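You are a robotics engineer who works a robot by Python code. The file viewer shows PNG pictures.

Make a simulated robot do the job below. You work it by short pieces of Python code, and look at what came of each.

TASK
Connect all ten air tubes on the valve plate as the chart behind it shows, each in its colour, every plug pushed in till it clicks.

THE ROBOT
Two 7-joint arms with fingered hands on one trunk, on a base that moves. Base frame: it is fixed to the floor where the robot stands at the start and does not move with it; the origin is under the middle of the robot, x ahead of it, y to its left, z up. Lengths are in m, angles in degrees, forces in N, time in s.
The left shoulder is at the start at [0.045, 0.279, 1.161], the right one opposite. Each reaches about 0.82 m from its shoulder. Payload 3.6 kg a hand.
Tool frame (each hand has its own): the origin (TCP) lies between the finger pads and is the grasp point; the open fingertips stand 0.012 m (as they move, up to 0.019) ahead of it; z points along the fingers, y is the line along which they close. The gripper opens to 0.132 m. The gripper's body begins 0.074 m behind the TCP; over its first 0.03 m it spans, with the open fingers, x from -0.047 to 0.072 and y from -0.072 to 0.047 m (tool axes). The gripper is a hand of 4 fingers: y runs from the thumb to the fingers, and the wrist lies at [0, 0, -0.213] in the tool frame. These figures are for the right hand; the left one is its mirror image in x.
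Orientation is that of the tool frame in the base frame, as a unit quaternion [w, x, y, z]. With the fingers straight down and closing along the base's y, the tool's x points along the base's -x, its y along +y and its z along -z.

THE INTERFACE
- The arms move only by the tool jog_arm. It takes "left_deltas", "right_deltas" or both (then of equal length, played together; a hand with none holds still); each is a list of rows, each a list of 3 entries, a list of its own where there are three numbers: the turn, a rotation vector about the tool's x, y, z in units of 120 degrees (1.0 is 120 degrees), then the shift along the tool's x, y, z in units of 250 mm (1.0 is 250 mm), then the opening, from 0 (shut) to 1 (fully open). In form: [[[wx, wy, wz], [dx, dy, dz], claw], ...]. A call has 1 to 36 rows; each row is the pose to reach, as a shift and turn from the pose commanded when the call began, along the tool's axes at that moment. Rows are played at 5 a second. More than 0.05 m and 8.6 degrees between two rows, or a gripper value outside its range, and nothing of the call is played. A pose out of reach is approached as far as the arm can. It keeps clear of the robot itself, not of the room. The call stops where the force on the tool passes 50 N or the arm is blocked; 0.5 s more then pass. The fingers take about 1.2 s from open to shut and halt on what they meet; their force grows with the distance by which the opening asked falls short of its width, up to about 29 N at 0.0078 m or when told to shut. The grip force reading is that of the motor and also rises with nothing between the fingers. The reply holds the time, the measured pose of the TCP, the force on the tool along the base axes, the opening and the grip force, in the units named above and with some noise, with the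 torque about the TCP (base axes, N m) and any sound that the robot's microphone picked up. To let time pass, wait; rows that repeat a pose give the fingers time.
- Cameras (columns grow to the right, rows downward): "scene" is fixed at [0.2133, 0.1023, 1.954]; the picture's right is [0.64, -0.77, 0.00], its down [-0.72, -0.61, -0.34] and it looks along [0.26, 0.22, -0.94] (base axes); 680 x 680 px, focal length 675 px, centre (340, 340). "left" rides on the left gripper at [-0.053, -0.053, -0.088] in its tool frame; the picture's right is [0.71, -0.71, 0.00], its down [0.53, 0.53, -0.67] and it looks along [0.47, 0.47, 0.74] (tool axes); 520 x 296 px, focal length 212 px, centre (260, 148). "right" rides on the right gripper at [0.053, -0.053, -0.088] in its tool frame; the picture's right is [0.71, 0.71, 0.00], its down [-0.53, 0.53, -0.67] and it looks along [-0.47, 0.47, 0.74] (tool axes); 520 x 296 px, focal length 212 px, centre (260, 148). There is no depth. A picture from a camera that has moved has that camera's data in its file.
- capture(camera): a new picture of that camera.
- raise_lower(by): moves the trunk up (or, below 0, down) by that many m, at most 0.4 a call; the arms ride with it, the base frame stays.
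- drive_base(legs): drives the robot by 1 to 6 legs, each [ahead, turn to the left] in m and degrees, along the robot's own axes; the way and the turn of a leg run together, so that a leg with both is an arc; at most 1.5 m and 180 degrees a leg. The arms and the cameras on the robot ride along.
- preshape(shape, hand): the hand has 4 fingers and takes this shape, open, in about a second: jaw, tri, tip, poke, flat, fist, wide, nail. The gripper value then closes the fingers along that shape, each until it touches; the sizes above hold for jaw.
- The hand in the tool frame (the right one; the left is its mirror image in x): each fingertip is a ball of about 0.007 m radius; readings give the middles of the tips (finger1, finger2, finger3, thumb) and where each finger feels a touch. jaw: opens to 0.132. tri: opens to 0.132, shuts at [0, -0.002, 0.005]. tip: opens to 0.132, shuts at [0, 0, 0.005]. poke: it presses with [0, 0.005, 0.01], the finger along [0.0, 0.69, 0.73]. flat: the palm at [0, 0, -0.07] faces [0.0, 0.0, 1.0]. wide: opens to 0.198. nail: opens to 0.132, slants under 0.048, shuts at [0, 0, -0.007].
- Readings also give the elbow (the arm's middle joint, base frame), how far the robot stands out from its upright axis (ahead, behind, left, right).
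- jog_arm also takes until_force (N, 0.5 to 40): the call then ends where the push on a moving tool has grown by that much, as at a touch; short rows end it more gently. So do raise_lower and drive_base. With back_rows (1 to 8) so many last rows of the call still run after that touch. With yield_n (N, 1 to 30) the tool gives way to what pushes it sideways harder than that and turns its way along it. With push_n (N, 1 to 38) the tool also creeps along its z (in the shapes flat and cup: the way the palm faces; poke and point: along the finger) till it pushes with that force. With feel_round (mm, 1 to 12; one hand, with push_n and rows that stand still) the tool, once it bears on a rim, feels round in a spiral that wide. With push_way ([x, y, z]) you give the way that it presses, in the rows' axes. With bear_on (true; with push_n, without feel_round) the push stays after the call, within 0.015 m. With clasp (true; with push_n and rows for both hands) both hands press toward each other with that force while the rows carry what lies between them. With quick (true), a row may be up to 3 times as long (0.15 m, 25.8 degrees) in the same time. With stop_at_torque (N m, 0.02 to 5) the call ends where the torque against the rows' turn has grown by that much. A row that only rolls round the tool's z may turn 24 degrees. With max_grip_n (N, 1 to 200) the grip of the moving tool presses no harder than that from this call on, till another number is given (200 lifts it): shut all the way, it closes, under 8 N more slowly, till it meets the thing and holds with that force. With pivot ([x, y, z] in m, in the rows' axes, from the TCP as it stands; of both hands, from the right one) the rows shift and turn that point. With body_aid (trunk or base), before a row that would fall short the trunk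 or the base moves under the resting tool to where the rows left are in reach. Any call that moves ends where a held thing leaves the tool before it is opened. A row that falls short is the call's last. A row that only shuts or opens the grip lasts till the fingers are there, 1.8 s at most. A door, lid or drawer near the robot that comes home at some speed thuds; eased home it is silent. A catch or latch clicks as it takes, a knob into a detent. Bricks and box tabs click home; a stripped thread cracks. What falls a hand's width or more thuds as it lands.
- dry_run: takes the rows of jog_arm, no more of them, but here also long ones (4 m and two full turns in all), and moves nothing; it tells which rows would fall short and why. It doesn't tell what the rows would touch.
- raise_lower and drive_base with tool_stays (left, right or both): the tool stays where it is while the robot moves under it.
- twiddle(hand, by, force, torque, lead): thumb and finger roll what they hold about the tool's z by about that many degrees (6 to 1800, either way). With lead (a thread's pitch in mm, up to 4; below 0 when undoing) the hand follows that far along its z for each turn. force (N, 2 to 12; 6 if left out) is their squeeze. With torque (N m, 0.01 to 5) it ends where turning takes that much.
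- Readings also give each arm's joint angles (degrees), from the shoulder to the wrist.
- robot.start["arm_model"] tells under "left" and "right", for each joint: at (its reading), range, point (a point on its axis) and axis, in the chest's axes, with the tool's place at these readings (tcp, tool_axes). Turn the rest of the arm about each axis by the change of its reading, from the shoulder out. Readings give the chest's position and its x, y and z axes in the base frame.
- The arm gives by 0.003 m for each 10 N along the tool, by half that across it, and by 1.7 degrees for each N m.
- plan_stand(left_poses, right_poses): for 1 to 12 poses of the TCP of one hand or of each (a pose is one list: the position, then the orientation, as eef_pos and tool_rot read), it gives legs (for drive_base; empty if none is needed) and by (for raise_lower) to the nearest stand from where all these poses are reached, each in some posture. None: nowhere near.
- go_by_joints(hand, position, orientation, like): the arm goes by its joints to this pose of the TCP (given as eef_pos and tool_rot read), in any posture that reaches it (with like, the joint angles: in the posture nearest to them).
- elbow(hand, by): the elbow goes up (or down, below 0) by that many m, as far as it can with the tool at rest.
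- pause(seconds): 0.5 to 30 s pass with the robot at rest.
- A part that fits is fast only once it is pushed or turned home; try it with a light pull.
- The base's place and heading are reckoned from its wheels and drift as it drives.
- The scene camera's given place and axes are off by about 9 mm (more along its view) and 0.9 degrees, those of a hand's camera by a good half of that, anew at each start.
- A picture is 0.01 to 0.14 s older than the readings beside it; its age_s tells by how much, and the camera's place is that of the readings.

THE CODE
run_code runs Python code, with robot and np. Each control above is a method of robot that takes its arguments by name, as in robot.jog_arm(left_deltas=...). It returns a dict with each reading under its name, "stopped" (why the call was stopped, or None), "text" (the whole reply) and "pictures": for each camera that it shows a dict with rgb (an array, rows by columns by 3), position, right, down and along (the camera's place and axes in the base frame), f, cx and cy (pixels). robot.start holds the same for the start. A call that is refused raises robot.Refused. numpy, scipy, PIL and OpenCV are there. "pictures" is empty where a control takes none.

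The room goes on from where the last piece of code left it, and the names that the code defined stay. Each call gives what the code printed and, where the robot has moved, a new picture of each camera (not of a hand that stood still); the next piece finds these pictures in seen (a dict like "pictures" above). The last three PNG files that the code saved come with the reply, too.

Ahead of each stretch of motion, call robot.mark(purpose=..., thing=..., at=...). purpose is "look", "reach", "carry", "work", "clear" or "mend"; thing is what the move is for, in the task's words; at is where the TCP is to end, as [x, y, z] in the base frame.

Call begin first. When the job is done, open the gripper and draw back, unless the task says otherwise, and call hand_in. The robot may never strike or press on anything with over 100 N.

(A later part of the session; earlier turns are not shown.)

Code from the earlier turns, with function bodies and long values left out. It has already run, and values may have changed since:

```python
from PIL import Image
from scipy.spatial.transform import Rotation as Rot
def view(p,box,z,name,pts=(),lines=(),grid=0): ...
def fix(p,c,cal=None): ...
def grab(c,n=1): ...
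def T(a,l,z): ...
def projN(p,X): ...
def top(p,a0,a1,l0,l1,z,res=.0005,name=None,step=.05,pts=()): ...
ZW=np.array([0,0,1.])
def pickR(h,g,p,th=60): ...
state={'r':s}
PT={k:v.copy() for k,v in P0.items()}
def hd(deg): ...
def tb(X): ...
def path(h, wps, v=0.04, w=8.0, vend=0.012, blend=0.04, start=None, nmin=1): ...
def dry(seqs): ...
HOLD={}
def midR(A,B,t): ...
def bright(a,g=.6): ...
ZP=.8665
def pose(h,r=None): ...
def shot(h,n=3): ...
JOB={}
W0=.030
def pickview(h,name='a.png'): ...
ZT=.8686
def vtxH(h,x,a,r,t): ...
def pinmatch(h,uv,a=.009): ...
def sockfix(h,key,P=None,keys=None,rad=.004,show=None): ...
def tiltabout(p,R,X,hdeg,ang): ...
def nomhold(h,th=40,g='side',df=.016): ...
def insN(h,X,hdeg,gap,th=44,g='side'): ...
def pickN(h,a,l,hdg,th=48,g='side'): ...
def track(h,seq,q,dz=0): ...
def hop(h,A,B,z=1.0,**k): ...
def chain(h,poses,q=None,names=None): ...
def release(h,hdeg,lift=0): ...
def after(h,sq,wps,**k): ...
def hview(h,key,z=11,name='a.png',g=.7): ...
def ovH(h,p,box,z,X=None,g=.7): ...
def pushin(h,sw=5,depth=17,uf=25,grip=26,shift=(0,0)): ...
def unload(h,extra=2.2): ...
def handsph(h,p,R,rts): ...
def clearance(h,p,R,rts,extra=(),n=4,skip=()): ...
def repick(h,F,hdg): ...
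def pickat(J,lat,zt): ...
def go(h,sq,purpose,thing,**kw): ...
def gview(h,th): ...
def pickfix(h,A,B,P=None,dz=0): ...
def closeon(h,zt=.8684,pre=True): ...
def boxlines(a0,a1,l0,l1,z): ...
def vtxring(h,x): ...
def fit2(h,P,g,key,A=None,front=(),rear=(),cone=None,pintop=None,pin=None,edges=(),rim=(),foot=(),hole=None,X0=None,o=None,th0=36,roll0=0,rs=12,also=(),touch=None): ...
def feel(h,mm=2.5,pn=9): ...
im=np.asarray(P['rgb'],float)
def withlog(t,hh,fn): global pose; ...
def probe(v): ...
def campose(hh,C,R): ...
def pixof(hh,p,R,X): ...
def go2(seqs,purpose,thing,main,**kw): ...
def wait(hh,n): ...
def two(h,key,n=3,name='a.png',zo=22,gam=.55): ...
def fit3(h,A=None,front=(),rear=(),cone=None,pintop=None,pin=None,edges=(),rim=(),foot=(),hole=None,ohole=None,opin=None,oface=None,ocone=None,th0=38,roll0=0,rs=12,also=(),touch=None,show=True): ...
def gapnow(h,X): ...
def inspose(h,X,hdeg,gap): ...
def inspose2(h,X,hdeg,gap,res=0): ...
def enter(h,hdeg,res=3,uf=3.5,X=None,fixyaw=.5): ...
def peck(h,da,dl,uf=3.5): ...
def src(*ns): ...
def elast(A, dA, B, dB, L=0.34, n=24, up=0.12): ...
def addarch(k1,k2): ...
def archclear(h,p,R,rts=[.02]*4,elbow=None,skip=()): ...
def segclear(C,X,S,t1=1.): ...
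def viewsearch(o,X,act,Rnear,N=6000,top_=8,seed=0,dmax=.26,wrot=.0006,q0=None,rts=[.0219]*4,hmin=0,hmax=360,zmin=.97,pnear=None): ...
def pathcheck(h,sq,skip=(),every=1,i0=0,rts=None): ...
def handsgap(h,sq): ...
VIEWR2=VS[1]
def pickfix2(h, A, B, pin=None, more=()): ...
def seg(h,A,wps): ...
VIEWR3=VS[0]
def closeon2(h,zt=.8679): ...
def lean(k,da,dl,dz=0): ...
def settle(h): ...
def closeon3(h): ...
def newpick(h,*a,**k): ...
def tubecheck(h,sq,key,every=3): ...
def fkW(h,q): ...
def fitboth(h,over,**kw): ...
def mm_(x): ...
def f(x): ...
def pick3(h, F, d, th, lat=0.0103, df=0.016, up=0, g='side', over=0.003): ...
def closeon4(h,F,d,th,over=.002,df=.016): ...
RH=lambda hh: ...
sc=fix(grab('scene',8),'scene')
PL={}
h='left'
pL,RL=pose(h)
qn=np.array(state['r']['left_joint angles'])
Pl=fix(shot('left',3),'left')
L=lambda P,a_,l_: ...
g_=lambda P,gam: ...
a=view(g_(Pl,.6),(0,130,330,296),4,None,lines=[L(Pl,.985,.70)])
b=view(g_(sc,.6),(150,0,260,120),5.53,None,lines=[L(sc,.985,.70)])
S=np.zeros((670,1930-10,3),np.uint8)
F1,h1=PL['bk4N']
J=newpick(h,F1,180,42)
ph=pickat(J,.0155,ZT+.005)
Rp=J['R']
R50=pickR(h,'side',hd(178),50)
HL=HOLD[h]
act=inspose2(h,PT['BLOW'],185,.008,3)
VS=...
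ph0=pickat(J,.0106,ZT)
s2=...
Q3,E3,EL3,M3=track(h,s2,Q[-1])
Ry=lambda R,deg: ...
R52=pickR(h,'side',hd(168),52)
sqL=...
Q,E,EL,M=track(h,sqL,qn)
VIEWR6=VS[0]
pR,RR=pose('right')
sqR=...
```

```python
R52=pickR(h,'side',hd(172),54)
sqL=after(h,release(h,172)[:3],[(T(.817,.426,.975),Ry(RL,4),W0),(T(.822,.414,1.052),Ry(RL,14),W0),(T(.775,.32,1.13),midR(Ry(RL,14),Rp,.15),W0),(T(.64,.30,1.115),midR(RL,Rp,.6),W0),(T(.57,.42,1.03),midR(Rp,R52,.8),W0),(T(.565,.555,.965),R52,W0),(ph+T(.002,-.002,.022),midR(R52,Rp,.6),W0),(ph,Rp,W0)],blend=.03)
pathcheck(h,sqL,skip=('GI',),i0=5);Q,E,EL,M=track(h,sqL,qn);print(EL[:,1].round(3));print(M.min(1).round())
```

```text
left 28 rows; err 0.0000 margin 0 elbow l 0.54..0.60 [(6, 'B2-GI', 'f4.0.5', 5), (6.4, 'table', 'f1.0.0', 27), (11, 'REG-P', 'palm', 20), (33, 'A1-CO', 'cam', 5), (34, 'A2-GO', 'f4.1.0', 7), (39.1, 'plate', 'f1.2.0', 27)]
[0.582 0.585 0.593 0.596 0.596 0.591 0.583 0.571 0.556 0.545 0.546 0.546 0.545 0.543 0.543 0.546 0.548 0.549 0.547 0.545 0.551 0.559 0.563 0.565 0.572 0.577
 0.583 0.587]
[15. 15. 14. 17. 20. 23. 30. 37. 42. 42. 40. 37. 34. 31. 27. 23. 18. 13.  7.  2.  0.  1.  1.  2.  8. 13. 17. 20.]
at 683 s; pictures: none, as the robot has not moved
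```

```python
import inspect
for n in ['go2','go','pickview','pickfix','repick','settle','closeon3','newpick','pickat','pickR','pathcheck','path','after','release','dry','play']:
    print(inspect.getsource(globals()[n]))
print(len(sqL),len(sqR))
```

```text
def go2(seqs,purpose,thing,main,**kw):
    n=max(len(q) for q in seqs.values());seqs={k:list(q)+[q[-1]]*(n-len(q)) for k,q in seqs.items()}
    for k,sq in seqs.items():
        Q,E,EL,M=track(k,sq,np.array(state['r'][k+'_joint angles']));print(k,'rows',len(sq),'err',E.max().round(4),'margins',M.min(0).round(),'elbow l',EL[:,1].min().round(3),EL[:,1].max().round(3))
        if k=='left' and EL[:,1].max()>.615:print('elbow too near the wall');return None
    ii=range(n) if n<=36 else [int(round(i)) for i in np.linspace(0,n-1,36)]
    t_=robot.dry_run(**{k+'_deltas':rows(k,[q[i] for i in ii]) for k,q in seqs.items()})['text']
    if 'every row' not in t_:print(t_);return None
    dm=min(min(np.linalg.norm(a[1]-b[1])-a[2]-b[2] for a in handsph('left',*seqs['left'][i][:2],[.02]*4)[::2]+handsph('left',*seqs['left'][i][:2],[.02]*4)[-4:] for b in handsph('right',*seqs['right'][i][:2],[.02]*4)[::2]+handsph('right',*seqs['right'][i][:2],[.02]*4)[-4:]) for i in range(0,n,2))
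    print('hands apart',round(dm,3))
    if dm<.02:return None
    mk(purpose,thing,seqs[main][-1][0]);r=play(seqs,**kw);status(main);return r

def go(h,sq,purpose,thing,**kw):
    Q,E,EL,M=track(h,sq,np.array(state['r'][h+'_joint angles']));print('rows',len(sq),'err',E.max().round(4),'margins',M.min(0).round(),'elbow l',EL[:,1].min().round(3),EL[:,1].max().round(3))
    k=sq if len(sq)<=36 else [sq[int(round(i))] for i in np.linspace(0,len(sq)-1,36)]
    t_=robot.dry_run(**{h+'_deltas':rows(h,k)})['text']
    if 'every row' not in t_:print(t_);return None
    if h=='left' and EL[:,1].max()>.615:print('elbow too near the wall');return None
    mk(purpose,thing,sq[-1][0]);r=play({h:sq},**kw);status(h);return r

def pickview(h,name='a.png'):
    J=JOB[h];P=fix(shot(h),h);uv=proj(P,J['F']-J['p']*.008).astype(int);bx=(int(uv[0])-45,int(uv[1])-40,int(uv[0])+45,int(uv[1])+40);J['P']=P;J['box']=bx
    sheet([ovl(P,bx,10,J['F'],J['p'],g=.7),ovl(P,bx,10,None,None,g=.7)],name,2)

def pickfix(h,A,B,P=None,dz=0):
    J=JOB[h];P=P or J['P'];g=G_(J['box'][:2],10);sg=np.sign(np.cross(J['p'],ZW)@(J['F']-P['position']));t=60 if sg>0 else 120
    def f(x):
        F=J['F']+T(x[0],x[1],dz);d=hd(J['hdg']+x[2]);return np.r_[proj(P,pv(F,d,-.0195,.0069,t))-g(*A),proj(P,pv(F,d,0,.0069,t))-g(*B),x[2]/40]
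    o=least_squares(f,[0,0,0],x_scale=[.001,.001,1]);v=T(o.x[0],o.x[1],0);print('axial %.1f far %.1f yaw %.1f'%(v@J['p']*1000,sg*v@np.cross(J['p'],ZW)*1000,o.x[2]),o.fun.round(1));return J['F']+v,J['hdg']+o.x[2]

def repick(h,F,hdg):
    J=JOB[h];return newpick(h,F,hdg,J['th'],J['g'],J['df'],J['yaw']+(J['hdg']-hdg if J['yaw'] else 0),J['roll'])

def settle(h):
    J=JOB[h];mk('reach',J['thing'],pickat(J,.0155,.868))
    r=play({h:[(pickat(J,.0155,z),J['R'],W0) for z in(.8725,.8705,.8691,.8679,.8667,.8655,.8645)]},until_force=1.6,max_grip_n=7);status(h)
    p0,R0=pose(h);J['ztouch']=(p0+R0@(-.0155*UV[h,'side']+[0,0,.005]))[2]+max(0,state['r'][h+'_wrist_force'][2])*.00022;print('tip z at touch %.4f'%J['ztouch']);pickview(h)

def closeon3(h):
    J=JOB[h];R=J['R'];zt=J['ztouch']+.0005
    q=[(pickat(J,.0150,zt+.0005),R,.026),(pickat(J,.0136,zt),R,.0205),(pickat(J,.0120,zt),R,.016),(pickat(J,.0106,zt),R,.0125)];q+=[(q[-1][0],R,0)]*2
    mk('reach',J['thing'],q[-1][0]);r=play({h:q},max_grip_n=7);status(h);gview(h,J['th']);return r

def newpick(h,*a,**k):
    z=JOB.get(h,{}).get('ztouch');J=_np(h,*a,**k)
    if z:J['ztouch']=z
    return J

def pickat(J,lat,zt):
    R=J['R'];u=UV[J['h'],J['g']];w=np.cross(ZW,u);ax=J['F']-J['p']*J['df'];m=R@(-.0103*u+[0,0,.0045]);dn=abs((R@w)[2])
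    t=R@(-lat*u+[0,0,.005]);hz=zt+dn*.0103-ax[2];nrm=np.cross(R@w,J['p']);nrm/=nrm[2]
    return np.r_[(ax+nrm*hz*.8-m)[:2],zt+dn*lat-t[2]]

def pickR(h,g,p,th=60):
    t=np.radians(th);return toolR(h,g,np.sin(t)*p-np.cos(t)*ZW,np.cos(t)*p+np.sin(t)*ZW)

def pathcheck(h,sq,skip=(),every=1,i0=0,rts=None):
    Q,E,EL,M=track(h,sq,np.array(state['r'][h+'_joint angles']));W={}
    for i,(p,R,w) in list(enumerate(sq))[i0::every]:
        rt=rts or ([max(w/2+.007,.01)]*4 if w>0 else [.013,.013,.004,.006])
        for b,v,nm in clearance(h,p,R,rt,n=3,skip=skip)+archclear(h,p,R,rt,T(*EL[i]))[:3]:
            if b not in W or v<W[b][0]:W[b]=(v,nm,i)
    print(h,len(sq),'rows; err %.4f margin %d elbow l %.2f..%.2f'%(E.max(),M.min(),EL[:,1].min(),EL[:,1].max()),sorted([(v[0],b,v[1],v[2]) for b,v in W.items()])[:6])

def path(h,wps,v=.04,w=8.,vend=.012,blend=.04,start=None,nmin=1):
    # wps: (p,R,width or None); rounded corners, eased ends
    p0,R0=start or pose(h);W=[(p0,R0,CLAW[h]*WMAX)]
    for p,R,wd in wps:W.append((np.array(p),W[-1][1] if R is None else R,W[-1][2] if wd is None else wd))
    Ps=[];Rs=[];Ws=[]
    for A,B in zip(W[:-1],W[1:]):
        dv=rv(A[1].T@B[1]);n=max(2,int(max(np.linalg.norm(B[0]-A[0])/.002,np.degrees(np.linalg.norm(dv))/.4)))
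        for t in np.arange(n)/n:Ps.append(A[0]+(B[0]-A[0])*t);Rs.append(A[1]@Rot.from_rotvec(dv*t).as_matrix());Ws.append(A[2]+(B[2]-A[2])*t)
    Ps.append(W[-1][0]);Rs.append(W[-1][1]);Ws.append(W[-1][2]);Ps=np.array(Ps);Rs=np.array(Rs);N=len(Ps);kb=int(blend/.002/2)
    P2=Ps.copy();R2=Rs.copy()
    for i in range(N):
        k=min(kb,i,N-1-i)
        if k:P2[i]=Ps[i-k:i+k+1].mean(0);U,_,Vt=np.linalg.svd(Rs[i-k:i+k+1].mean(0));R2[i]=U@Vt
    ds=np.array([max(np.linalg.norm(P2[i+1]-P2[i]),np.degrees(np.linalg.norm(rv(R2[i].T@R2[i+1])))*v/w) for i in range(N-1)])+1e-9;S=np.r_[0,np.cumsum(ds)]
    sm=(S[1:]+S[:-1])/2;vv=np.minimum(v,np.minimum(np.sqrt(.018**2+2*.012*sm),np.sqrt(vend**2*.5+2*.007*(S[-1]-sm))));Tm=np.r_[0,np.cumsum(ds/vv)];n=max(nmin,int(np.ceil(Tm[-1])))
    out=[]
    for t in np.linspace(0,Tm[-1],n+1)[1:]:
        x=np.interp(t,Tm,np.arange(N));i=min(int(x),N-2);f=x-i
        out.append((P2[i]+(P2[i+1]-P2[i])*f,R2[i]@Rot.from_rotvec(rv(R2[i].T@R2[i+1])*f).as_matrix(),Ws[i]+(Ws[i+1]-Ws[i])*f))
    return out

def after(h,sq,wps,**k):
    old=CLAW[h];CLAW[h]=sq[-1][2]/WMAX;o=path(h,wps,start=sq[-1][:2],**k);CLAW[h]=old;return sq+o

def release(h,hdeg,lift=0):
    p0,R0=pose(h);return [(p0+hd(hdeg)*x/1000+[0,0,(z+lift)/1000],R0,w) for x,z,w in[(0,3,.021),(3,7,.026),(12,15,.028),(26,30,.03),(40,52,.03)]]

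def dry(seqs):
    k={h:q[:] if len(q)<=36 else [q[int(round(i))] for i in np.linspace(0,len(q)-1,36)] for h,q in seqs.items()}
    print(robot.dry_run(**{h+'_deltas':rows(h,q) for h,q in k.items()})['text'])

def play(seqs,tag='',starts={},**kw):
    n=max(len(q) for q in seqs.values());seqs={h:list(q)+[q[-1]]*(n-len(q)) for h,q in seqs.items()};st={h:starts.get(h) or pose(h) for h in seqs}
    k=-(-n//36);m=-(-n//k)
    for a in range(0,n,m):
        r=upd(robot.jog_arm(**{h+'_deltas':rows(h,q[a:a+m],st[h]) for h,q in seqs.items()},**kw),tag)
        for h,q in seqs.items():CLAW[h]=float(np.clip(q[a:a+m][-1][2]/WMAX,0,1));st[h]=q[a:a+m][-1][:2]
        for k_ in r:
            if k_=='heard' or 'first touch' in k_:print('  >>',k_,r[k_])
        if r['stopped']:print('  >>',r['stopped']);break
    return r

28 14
at 683 s; pictures: none, as the robot has not moved
```

```python
Q,E,EL,M=track('left',sqL,np.array(state['r']['left_joint angles']))
for i,(p,R,w) in enumerate(sqL): print(i,tb(p).round(3),round(w,3),Q[i].round(),M[i].min().round(),EL[i].round(3),E[i].round(4))
dry({'left':sqL,'right':sqR+[sqR[-1]]*(len(sqL)-len(sqR))})
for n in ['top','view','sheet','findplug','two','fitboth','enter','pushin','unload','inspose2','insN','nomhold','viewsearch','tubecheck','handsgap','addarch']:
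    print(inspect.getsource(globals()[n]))
```

```text
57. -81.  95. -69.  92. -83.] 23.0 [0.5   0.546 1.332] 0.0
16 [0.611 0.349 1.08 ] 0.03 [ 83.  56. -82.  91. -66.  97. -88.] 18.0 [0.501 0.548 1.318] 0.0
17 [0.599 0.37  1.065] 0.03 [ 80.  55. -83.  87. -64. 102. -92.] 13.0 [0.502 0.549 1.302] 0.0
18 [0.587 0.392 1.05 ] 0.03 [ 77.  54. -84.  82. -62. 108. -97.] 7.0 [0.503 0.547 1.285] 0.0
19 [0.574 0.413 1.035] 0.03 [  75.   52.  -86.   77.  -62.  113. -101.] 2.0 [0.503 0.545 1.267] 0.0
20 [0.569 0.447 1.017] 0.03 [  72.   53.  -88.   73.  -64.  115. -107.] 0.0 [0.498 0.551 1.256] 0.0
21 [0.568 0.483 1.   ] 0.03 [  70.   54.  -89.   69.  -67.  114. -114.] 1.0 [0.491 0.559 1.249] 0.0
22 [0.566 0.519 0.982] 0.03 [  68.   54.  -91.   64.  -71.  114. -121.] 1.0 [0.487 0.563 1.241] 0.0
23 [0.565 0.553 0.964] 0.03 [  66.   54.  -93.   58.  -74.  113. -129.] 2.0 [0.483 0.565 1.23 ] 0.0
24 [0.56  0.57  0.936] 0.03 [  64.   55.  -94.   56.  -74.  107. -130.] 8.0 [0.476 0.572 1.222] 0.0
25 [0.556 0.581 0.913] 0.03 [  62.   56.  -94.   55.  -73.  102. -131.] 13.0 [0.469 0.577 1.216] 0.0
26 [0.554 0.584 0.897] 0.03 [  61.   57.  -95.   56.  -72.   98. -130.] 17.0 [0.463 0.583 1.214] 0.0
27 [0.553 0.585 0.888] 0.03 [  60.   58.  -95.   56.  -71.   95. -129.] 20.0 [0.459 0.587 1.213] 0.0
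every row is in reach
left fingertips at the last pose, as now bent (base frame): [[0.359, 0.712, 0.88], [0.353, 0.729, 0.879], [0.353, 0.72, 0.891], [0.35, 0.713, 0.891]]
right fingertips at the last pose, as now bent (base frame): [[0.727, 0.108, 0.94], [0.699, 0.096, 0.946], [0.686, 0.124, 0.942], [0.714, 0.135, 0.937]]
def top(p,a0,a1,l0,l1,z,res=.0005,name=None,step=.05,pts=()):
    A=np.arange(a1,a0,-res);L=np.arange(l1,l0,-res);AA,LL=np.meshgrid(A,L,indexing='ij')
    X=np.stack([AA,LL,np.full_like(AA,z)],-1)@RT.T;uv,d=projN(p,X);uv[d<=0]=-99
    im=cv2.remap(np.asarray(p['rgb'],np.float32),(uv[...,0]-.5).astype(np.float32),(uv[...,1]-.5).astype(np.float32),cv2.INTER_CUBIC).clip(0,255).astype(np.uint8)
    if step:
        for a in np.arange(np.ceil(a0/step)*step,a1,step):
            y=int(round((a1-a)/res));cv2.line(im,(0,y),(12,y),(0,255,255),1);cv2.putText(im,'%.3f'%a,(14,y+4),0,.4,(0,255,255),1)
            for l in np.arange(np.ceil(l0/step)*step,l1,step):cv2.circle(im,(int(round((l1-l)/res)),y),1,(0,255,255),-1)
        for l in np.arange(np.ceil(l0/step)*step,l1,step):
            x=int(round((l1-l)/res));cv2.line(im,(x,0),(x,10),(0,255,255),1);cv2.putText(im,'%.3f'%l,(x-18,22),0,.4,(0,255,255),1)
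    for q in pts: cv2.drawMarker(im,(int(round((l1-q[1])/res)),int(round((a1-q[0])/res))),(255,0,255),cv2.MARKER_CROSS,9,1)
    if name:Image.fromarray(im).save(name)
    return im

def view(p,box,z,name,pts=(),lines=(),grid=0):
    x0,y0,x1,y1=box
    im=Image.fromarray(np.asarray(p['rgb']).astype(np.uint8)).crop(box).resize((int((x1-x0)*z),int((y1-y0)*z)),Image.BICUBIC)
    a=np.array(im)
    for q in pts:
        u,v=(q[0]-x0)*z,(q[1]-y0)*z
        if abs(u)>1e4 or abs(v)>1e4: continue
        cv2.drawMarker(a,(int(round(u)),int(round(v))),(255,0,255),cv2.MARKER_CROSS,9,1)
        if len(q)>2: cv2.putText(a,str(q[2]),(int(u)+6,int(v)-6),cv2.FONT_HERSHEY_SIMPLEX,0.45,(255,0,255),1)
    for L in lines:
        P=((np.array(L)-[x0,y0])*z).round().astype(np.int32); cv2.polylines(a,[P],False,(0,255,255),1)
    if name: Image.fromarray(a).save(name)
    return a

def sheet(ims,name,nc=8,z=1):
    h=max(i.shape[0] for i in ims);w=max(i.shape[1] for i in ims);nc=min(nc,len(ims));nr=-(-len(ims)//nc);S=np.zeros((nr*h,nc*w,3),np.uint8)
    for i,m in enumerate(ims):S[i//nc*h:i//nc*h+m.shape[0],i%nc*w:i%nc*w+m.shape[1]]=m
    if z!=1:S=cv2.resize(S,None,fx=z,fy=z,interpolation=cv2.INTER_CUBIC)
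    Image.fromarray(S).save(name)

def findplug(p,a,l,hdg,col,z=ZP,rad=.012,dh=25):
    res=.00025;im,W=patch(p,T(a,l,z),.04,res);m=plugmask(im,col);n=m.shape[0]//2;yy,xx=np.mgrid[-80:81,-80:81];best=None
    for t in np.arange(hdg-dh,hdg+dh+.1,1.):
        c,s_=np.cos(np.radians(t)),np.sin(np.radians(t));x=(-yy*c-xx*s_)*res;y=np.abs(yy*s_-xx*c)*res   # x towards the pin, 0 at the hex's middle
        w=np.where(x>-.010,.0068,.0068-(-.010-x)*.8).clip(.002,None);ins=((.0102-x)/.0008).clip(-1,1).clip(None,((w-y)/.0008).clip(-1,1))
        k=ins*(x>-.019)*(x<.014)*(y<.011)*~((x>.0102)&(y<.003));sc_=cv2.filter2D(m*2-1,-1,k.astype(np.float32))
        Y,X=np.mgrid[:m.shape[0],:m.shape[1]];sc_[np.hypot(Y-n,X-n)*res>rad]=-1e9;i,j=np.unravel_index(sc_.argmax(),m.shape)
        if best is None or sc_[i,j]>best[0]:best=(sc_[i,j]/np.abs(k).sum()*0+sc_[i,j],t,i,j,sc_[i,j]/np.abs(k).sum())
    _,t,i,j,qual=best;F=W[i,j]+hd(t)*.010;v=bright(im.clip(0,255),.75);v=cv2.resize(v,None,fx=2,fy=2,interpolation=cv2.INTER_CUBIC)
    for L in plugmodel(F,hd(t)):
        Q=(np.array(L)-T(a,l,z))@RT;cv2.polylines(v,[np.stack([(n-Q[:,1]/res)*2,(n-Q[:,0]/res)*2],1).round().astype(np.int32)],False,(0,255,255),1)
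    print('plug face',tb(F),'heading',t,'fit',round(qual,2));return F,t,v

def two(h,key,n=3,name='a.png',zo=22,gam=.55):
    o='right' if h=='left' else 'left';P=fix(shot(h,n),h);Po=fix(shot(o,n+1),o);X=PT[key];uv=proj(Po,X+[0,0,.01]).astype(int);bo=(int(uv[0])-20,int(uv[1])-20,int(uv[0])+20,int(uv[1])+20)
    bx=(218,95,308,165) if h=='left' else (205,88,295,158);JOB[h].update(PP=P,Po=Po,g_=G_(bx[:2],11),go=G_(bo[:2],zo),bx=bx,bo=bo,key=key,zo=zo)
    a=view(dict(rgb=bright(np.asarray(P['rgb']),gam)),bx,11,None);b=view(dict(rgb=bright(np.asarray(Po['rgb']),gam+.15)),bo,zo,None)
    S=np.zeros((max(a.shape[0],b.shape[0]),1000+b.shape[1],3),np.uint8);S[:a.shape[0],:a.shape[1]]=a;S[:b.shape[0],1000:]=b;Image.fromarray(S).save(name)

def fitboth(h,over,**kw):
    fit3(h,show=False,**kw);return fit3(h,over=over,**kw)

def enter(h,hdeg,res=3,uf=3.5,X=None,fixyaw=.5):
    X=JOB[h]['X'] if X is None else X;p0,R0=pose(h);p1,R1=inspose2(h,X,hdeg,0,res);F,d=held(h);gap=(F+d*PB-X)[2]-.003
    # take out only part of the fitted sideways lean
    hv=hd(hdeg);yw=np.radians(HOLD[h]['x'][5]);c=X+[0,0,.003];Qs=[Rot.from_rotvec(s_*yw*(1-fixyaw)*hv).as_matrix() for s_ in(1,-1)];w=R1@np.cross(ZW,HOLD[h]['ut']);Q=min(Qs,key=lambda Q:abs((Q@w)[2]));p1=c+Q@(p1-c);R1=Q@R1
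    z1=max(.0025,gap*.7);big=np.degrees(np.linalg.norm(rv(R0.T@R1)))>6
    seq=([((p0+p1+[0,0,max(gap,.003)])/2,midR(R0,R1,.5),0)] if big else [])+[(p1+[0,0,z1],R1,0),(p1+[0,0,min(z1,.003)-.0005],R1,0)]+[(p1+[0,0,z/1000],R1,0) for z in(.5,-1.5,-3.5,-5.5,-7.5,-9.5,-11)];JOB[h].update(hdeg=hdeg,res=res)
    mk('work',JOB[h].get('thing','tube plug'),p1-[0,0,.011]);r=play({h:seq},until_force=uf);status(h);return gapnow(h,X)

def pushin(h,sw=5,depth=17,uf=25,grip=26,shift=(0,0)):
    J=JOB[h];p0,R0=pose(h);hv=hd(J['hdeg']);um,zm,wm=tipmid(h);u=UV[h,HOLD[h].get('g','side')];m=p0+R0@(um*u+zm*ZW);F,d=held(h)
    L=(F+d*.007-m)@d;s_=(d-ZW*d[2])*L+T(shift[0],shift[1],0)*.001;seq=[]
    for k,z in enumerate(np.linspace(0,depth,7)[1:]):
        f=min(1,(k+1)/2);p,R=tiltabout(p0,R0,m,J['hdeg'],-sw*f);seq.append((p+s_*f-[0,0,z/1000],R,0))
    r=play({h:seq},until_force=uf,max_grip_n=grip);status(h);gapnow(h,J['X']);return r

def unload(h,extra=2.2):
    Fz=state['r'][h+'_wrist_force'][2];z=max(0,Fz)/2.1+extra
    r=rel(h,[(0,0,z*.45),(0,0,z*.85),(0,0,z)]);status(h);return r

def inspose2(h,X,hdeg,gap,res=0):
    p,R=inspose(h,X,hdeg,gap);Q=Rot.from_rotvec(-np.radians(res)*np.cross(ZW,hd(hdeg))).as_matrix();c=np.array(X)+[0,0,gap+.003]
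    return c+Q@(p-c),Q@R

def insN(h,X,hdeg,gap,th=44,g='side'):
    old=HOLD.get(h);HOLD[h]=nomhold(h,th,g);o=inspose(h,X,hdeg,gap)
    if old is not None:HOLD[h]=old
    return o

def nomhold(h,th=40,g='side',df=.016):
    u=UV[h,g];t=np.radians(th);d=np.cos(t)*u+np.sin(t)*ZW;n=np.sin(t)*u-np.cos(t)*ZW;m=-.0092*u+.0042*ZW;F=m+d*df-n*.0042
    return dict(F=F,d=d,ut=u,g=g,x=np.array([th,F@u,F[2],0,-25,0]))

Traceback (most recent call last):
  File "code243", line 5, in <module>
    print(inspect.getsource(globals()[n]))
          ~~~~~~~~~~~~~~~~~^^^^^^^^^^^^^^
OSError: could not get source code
at 685 s; pictures: scene
```

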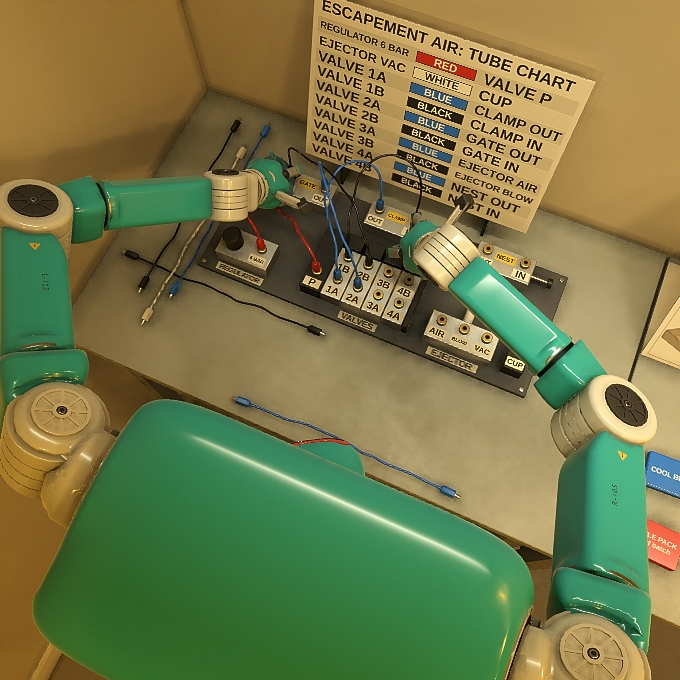

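```python
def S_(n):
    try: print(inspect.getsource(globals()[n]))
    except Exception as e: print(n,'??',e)
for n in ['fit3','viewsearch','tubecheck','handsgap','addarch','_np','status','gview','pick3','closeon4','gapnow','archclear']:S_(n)
sc=fix(shot('scene',3),'scene')
im=top(sc,.36,.92,-.16,.72,ZP,res=.0006);Image.fromarray(bright(im,.8)).save('a.png')
for i,(p,R,w) in enumerate(sqL[:17]): print(i,tb(p).round(3),round(w,3),Q[i].round(),M[i].min().round(),EL[i].round(3))
```

```text
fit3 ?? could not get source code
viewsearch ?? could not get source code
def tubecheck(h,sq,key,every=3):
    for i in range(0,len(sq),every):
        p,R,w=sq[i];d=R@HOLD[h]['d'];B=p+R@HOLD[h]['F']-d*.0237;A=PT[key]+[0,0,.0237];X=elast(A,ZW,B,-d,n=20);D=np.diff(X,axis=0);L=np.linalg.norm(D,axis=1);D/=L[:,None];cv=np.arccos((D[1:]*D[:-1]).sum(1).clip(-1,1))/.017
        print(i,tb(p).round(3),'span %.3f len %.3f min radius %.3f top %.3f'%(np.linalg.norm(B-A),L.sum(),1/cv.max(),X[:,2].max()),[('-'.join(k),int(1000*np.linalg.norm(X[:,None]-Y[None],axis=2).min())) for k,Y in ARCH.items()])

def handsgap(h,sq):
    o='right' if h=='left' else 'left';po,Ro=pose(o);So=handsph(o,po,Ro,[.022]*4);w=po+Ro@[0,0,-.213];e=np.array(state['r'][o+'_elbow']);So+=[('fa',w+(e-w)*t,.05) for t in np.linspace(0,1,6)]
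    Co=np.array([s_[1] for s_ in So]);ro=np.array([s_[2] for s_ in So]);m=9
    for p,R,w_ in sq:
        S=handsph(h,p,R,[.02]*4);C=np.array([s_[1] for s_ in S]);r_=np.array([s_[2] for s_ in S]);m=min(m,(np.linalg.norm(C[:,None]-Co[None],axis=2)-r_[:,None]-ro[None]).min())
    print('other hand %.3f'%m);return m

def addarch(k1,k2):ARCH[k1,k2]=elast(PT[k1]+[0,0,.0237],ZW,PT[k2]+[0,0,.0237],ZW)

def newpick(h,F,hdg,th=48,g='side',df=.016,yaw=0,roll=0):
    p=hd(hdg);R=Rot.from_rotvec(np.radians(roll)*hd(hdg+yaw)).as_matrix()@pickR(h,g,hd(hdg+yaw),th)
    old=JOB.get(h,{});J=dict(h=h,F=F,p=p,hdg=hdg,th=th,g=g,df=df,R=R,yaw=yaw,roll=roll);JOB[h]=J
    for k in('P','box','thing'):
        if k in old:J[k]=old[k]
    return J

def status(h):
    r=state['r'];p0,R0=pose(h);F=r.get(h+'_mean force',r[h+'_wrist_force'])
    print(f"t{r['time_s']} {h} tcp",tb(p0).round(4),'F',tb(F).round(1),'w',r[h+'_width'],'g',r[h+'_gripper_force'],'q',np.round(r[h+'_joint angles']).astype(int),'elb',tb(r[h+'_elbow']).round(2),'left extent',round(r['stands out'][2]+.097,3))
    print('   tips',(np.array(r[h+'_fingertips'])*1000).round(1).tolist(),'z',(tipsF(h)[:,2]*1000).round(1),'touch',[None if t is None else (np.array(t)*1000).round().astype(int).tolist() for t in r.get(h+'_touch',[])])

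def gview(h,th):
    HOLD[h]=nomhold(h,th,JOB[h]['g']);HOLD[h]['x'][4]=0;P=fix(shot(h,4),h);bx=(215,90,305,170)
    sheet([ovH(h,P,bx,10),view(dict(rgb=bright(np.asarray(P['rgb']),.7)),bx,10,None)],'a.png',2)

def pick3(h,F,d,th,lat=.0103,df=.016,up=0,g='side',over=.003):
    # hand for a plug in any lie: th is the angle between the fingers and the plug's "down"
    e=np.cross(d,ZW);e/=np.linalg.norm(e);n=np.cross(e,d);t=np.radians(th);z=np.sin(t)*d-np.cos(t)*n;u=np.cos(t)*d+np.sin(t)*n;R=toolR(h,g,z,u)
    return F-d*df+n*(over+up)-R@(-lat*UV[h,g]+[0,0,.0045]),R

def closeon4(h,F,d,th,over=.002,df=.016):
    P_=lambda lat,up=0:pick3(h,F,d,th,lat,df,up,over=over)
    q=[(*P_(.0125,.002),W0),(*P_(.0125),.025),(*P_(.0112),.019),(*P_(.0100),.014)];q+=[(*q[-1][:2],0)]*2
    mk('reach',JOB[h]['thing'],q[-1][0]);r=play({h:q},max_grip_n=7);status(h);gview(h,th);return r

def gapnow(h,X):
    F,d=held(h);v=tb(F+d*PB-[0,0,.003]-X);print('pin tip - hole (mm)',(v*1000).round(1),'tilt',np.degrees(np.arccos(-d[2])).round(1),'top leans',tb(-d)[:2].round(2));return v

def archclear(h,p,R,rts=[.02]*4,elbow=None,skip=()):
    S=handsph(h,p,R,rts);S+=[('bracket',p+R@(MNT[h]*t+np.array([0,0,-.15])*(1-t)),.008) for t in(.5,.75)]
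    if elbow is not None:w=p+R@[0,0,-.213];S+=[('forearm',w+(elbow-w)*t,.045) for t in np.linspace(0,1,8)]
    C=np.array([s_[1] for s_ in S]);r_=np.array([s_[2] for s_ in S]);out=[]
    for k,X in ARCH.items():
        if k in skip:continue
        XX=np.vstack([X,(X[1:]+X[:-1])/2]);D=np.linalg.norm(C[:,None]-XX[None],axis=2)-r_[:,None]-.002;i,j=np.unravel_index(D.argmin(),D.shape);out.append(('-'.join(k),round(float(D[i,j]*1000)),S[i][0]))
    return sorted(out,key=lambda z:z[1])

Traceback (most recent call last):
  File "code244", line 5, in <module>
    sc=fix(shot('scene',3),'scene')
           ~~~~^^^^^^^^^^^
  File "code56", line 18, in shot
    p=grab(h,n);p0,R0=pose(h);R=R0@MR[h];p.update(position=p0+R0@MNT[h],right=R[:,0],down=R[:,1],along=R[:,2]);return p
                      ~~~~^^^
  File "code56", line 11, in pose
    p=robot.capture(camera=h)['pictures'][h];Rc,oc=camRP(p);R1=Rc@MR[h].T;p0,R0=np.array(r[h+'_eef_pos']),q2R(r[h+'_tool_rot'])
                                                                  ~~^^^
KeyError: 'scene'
at 688 s; pictures: none, as the robot has not moved
```

```python
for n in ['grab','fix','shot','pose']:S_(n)
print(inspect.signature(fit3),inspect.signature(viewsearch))
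sc=fix(grab('scene',3),'scene')
im=top(sc,.36,.92,-.16,.72,ZP,res=.0006);Image.fromarray(bright(im,.8)).save('a.png')
for i,(p,R,w) in enumerate(sqL[:17]): print(i,tb(p).round(3),round(w,3),Q[i].round(),M[i].min().round(),EL[i].round(3))
```

```text
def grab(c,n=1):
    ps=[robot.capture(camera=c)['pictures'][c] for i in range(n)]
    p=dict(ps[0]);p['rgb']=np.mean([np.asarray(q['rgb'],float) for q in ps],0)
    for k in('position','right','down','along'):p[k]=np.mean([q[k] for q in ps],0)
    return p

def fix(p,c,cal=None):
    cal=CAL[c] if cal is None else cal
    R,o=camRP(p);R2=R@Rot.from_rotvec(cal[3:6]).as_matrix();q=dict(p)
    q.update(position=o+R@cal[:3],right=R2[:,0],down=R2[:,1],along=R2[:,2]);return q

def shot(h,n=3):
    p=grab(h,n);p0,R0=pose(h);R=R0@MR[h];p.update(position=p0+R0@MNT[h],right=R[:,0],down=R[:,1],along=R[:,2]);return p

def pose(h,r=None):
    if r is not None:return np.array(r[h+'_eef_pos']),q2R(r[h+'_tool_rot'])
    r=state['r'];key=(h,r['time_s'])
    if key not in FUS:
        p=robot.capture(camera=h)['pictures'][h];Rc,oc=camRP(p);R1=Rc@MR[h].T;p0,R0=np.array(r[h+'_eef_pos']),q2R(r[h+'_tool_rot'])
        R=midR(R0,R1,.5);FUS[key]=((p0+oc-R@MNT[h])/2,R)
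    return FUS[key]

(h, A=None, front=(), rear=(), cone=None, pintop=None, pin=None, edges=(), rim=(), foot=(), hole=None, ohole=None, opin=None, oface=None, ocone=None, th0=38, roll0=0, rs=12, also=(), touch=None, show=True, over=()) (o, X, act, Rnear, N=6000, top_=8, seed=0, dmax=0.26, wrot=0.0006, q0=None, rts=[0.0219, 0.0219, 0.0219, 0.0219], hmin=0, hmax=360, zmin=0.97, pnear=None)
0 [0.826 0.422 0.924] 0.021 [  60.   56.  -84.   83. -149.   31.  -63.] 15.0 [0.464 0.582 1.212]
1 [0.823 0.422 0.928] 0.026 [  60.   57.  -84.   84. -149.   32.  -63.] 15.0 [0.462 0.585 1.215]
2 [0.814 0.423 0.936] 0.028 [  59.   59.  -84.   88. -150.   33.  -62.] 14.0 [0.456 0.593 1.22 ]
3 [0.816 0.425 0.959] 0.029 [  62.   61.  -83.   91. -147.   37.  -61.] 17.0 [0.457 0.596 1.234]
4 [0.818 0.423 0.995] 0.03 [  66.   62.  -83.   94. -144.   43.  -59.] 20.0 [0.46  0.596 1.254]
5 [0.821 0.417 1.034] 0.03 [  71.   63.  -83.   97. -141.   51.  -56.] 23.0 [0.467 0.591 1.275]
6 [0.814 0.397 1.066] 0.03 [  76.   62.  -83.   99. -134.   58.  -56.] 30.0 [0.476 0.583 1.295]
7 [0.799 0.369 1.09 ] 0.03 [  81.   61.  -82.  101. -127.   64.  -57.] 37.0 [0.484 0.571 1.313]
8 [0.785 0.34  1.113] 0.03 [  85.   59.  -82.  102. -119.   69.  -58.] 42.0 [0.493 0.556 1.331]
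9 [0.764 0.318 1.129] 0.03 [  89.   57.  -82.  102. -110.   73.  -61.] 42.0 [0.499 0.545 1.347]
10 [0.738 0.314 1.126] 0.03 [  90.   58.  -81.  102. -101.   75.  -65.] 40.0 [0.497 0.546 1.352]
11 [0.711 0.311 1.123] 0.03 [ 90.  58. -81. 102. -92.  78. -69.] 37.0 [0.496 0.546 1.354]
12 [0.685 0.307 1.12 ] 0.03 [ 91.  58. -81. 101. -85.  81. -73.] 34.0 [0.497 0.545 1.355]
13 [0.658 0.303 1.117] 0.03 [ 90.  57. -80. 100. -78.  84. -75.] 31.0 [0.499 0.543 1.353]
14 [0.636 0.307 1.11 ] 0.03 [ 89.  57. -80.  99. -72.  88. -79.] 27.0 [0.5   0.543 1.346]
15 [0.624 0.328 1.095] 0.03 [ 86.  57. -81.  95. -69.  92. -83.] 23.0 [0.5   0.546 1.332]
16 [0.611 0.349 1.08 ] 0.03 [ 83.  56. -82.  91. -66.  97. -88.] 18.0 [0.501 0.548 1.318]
at 691 s; pictures: a.png
```

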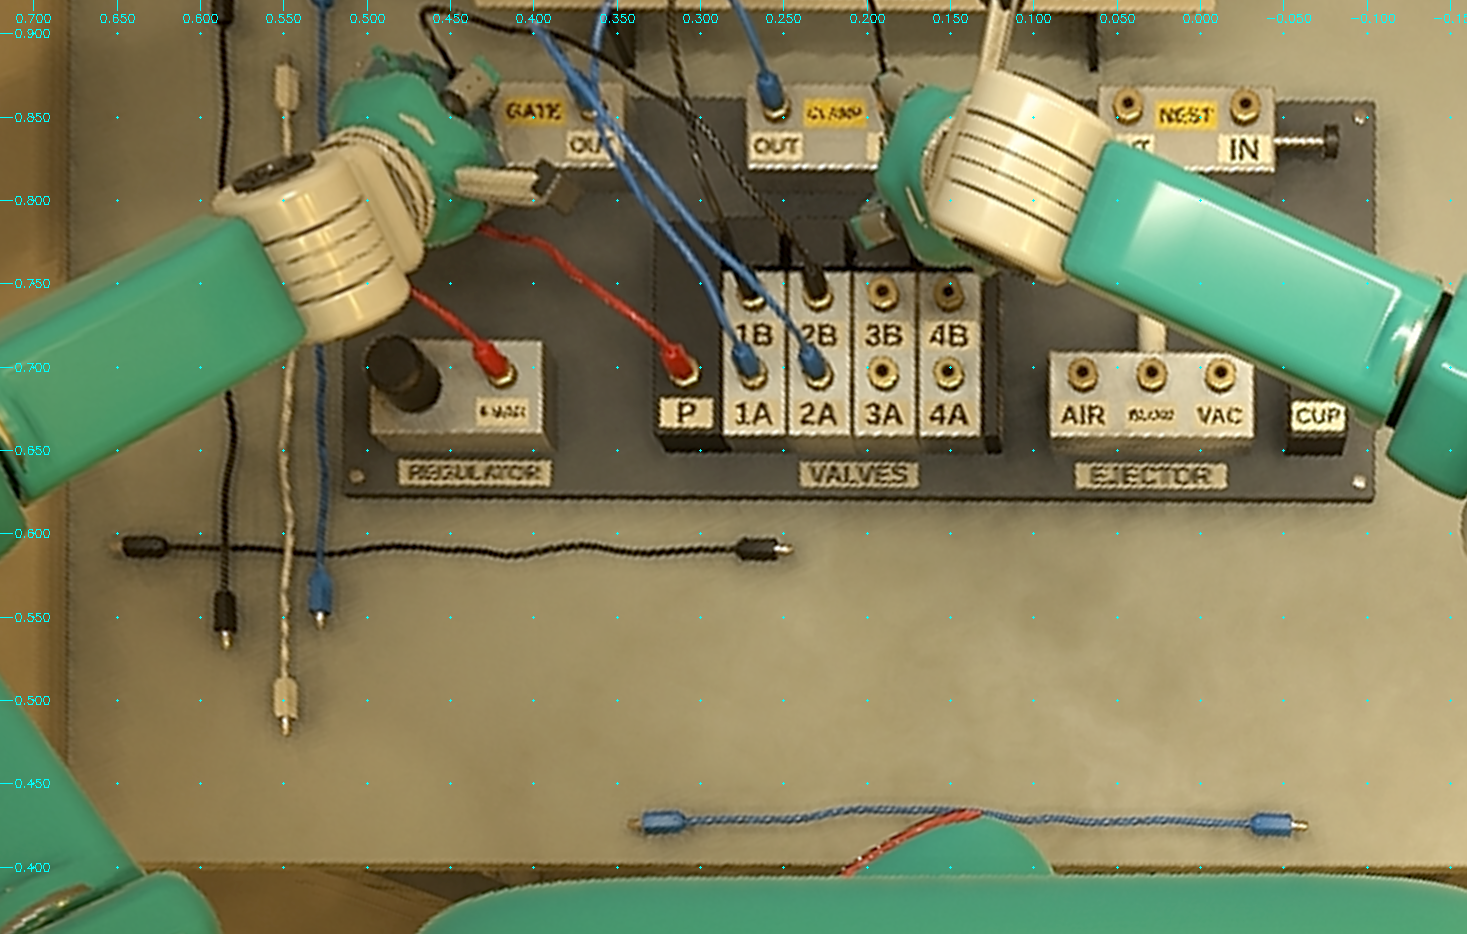

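```python
def bump(sq,i0,i1,deg,hdg):
    out=[]
    for i,(p,R,w) in enumerate(sq):
        f=np.sin(np.pi*np.clip((i-i0)/(i1-i0),0,1))**2 if i0<i<i1 else 0
        out.append((p,Rot.from_rotvec(np.radians(deg*f)*np.cross(ZW,hd(hdg))).as_matrix()@R,w))
    return out
pathcheck('left',sqL,i0=4)
for dg in(4,6):
    s2=bump(sqL,14,27,dg,176)
    Q,E,EL,M=track('left',s2,np.array(state['r']['left_joint angles']));print(dg,M.min(1).round()[14:],EL[14:,1].round(3))
    pathcheck('left',s2,i0=8)
pathcheck('left',sqL,i0=8)
```

```text
left 28 rows; err 0.0000 margin 0 elbow l 0.54..0.60 [(3, 'B2-GI', 'f1.0.0', 4), (6.4, 'table', 'f1.0.0', 27), (8, 'REG-P', 'palm', 4), (26, 'A1-CO', 'cam', 4), (34, 'A2-GO', 'f4.1.0', 7), (39.1, 'plate', 'f1.2.0', 27)]
4 [27. 23. 18. 14. 10.  5.  4.  4.  4.  4.  9. 13. 17. 20.] [0.543 0.547 0.55  0.552 0.554 0.553 0.561 0.569 0.574 0.574 0.578 0.581 0.585 0.588]
left 28 rows; err 0.0000 margin 3 elbow l 0.54..0.60 [(6.4, 'table', 'f1.0.0', 27), (17, 'REG-P', 'palm', 20), (38, 'A1-CO', 'f4.1.0', 8), (39.1, 'plate', 'f1.2.0', 27), (41.7, 'knob', 'cam', 25), (48, 'A2-GO', 'f4.0.0', 8)]
6 [27. 23. 19. 15. 11.  7.  5.  6.  5.  5. 10. 13. 17. 20.] [0.543 0.547 0.551 0.554 0.557 0.557 0.566 0.575 0.578 0.578 0.581 0.583 0.585 0.588]
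left 28 rows; err 0.0000 margin 5 elbow l 0.54..0.60 [(6.4, 'table', 'f1.0.0', 27), (20, 'REG-P', 'palm', 20), (38, 'A1-CO', 'f4.1.0', 8), (39.1, 'plate', 'f1.2.0', 27), (42.0, 'knob', 'cam', 26), (48, 'A2-GO', 'f4.0.0', 8)]
left 28 rows; err 0.0000 margin 0 elbow l 0.54..0.60 [(6.4, 'table', 'f1.0.0', 27), (11, 'REG-P', 'palm', 20), (38, 'A1-CO', 'f4.1.0', 8), (39.1, 'plate', 'f1.2.0', 27), (40.6, 'knob', 'cam', 25), (48, 'A2-GO', 'f4.0.0', 8)]
at 691 s; pictures: none, as the robot has not moved
```

```python
sqL=bump(sqL,14,27,6,176)
r=go2({'left':sqL,'right':sqR},'reach',JOB['left']['thing'],'left',max_grip_n=7)
if r: pickview('left')
```

```text
left rows 28 err 0.0 margins [79. 78. 54. 42. 14.  5. 42.] elbow l 0.543 0.596
right rows 28 err 0.0 margins [103.  35.  81.  65.  27.  15. 137.] elbow l -0.26 -0.164
hands apart 0.15
t698.8 left tcp [0.5497 0.5834 0.8892] F [0.2 0.4 0.8] w 0.0294 g 0.0 q [  61   59  -97   59  -70   94 -128] elb [0.46 0.59 1.22] left extent 0.664
   tips [[-21.6, -0.2, 4.7], [0.6, 22.3, 4.7], [22.7, 0.3, 4.2], [-0.4, -21.0, 5.1]] z [875.6 875.5 896.8 895.2] touch []
at 699 s; pictures: scene, right, left, a.png
```

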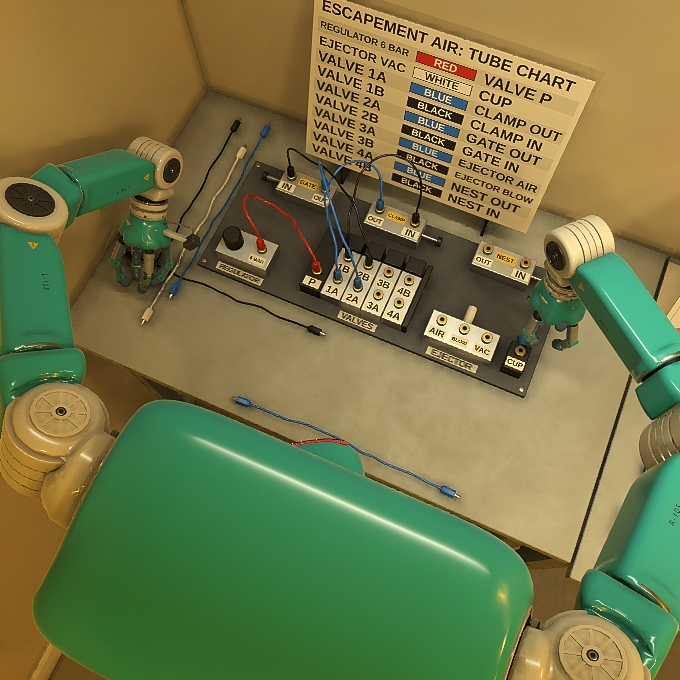

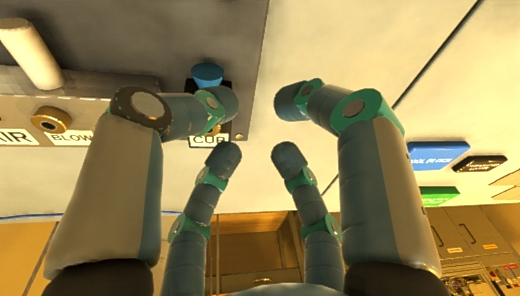

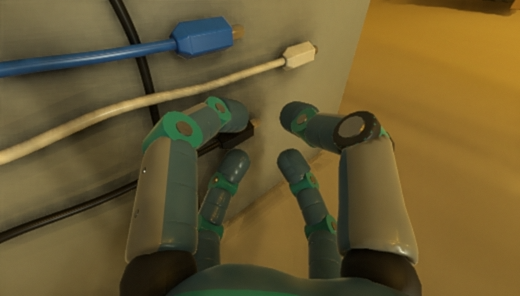

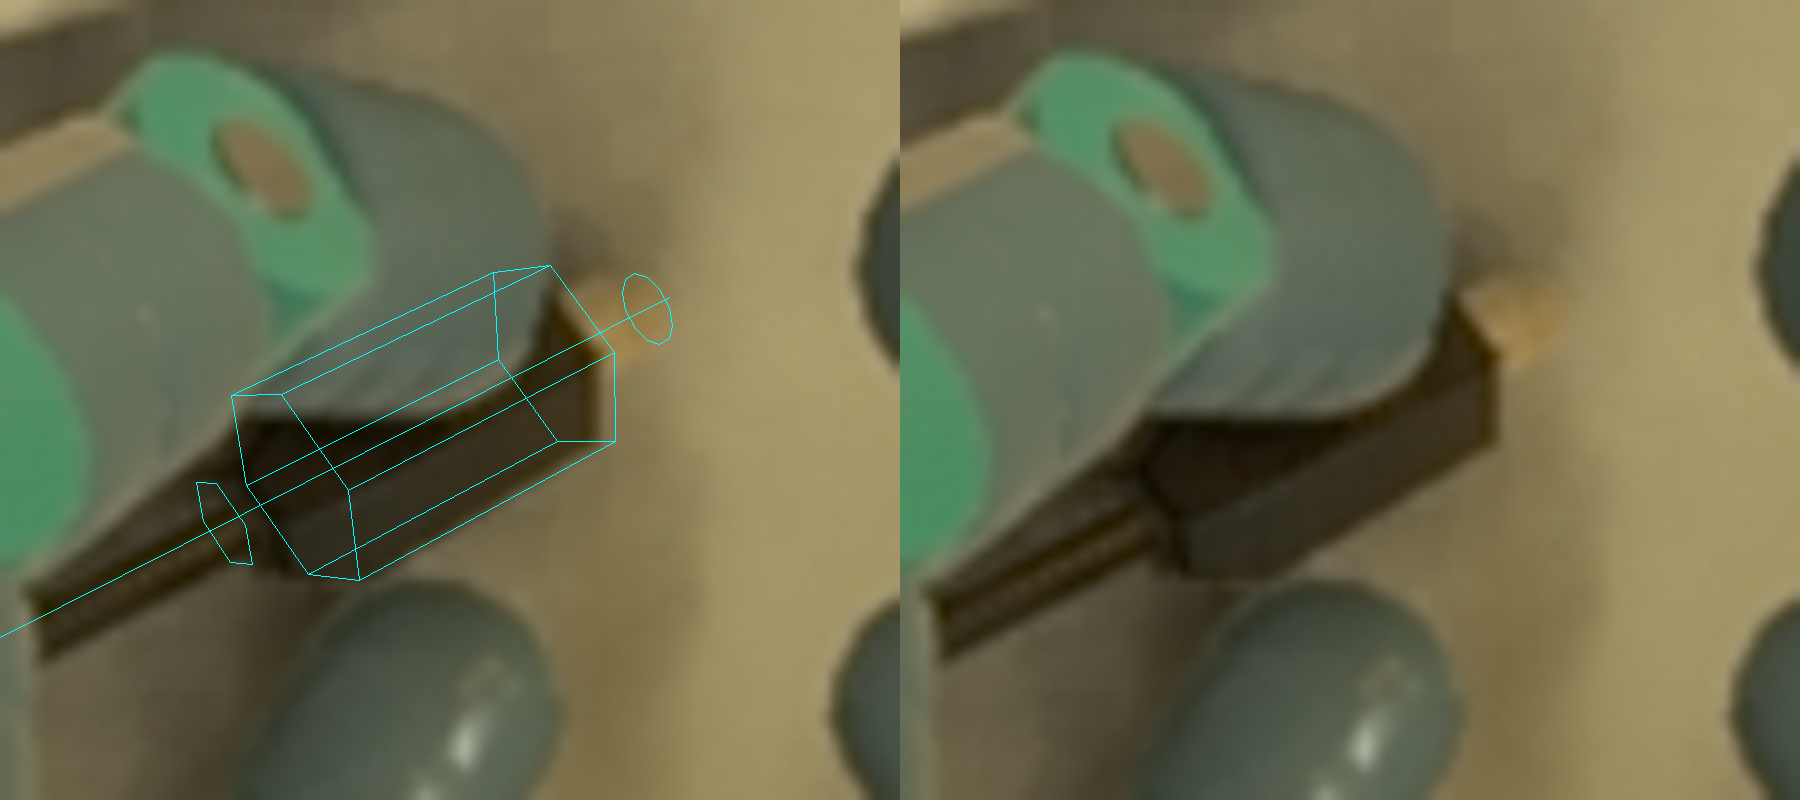

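```python
F,hg=pickfix('left',(347,590),(597,441));repick('left',F,hg);settle('left')
```

```text
axial -1.6 far -0.8 yaw 2.9 [-0.   0.   0.1  0.   0.1]
  >> stopped in row 7 (left hand): the force on the tool changed by as much as was asked; the commanded pose now lies on the row's line, as far along as the tool got
t700.6 left tcp [0.5542 0.5847 0.8812] F [ 0.8  0.7 -0.1] w 0.0293 g 0.0 q [  60   57  -96   54  -69   94 -129] elb [0.46 0.58 1.21] left extent 0.662
   tips [[-21.0, -0.4, 5.0], [0.0, 20.3, 4.1], [22.7, 0.3, 4.2], [-0.4, -21.0, 5.1]] z [867.7 868.5 888.8 887.2] touch []
tip z at touch 0.8671
at 701 s; pictures: scene, left, a.png
```

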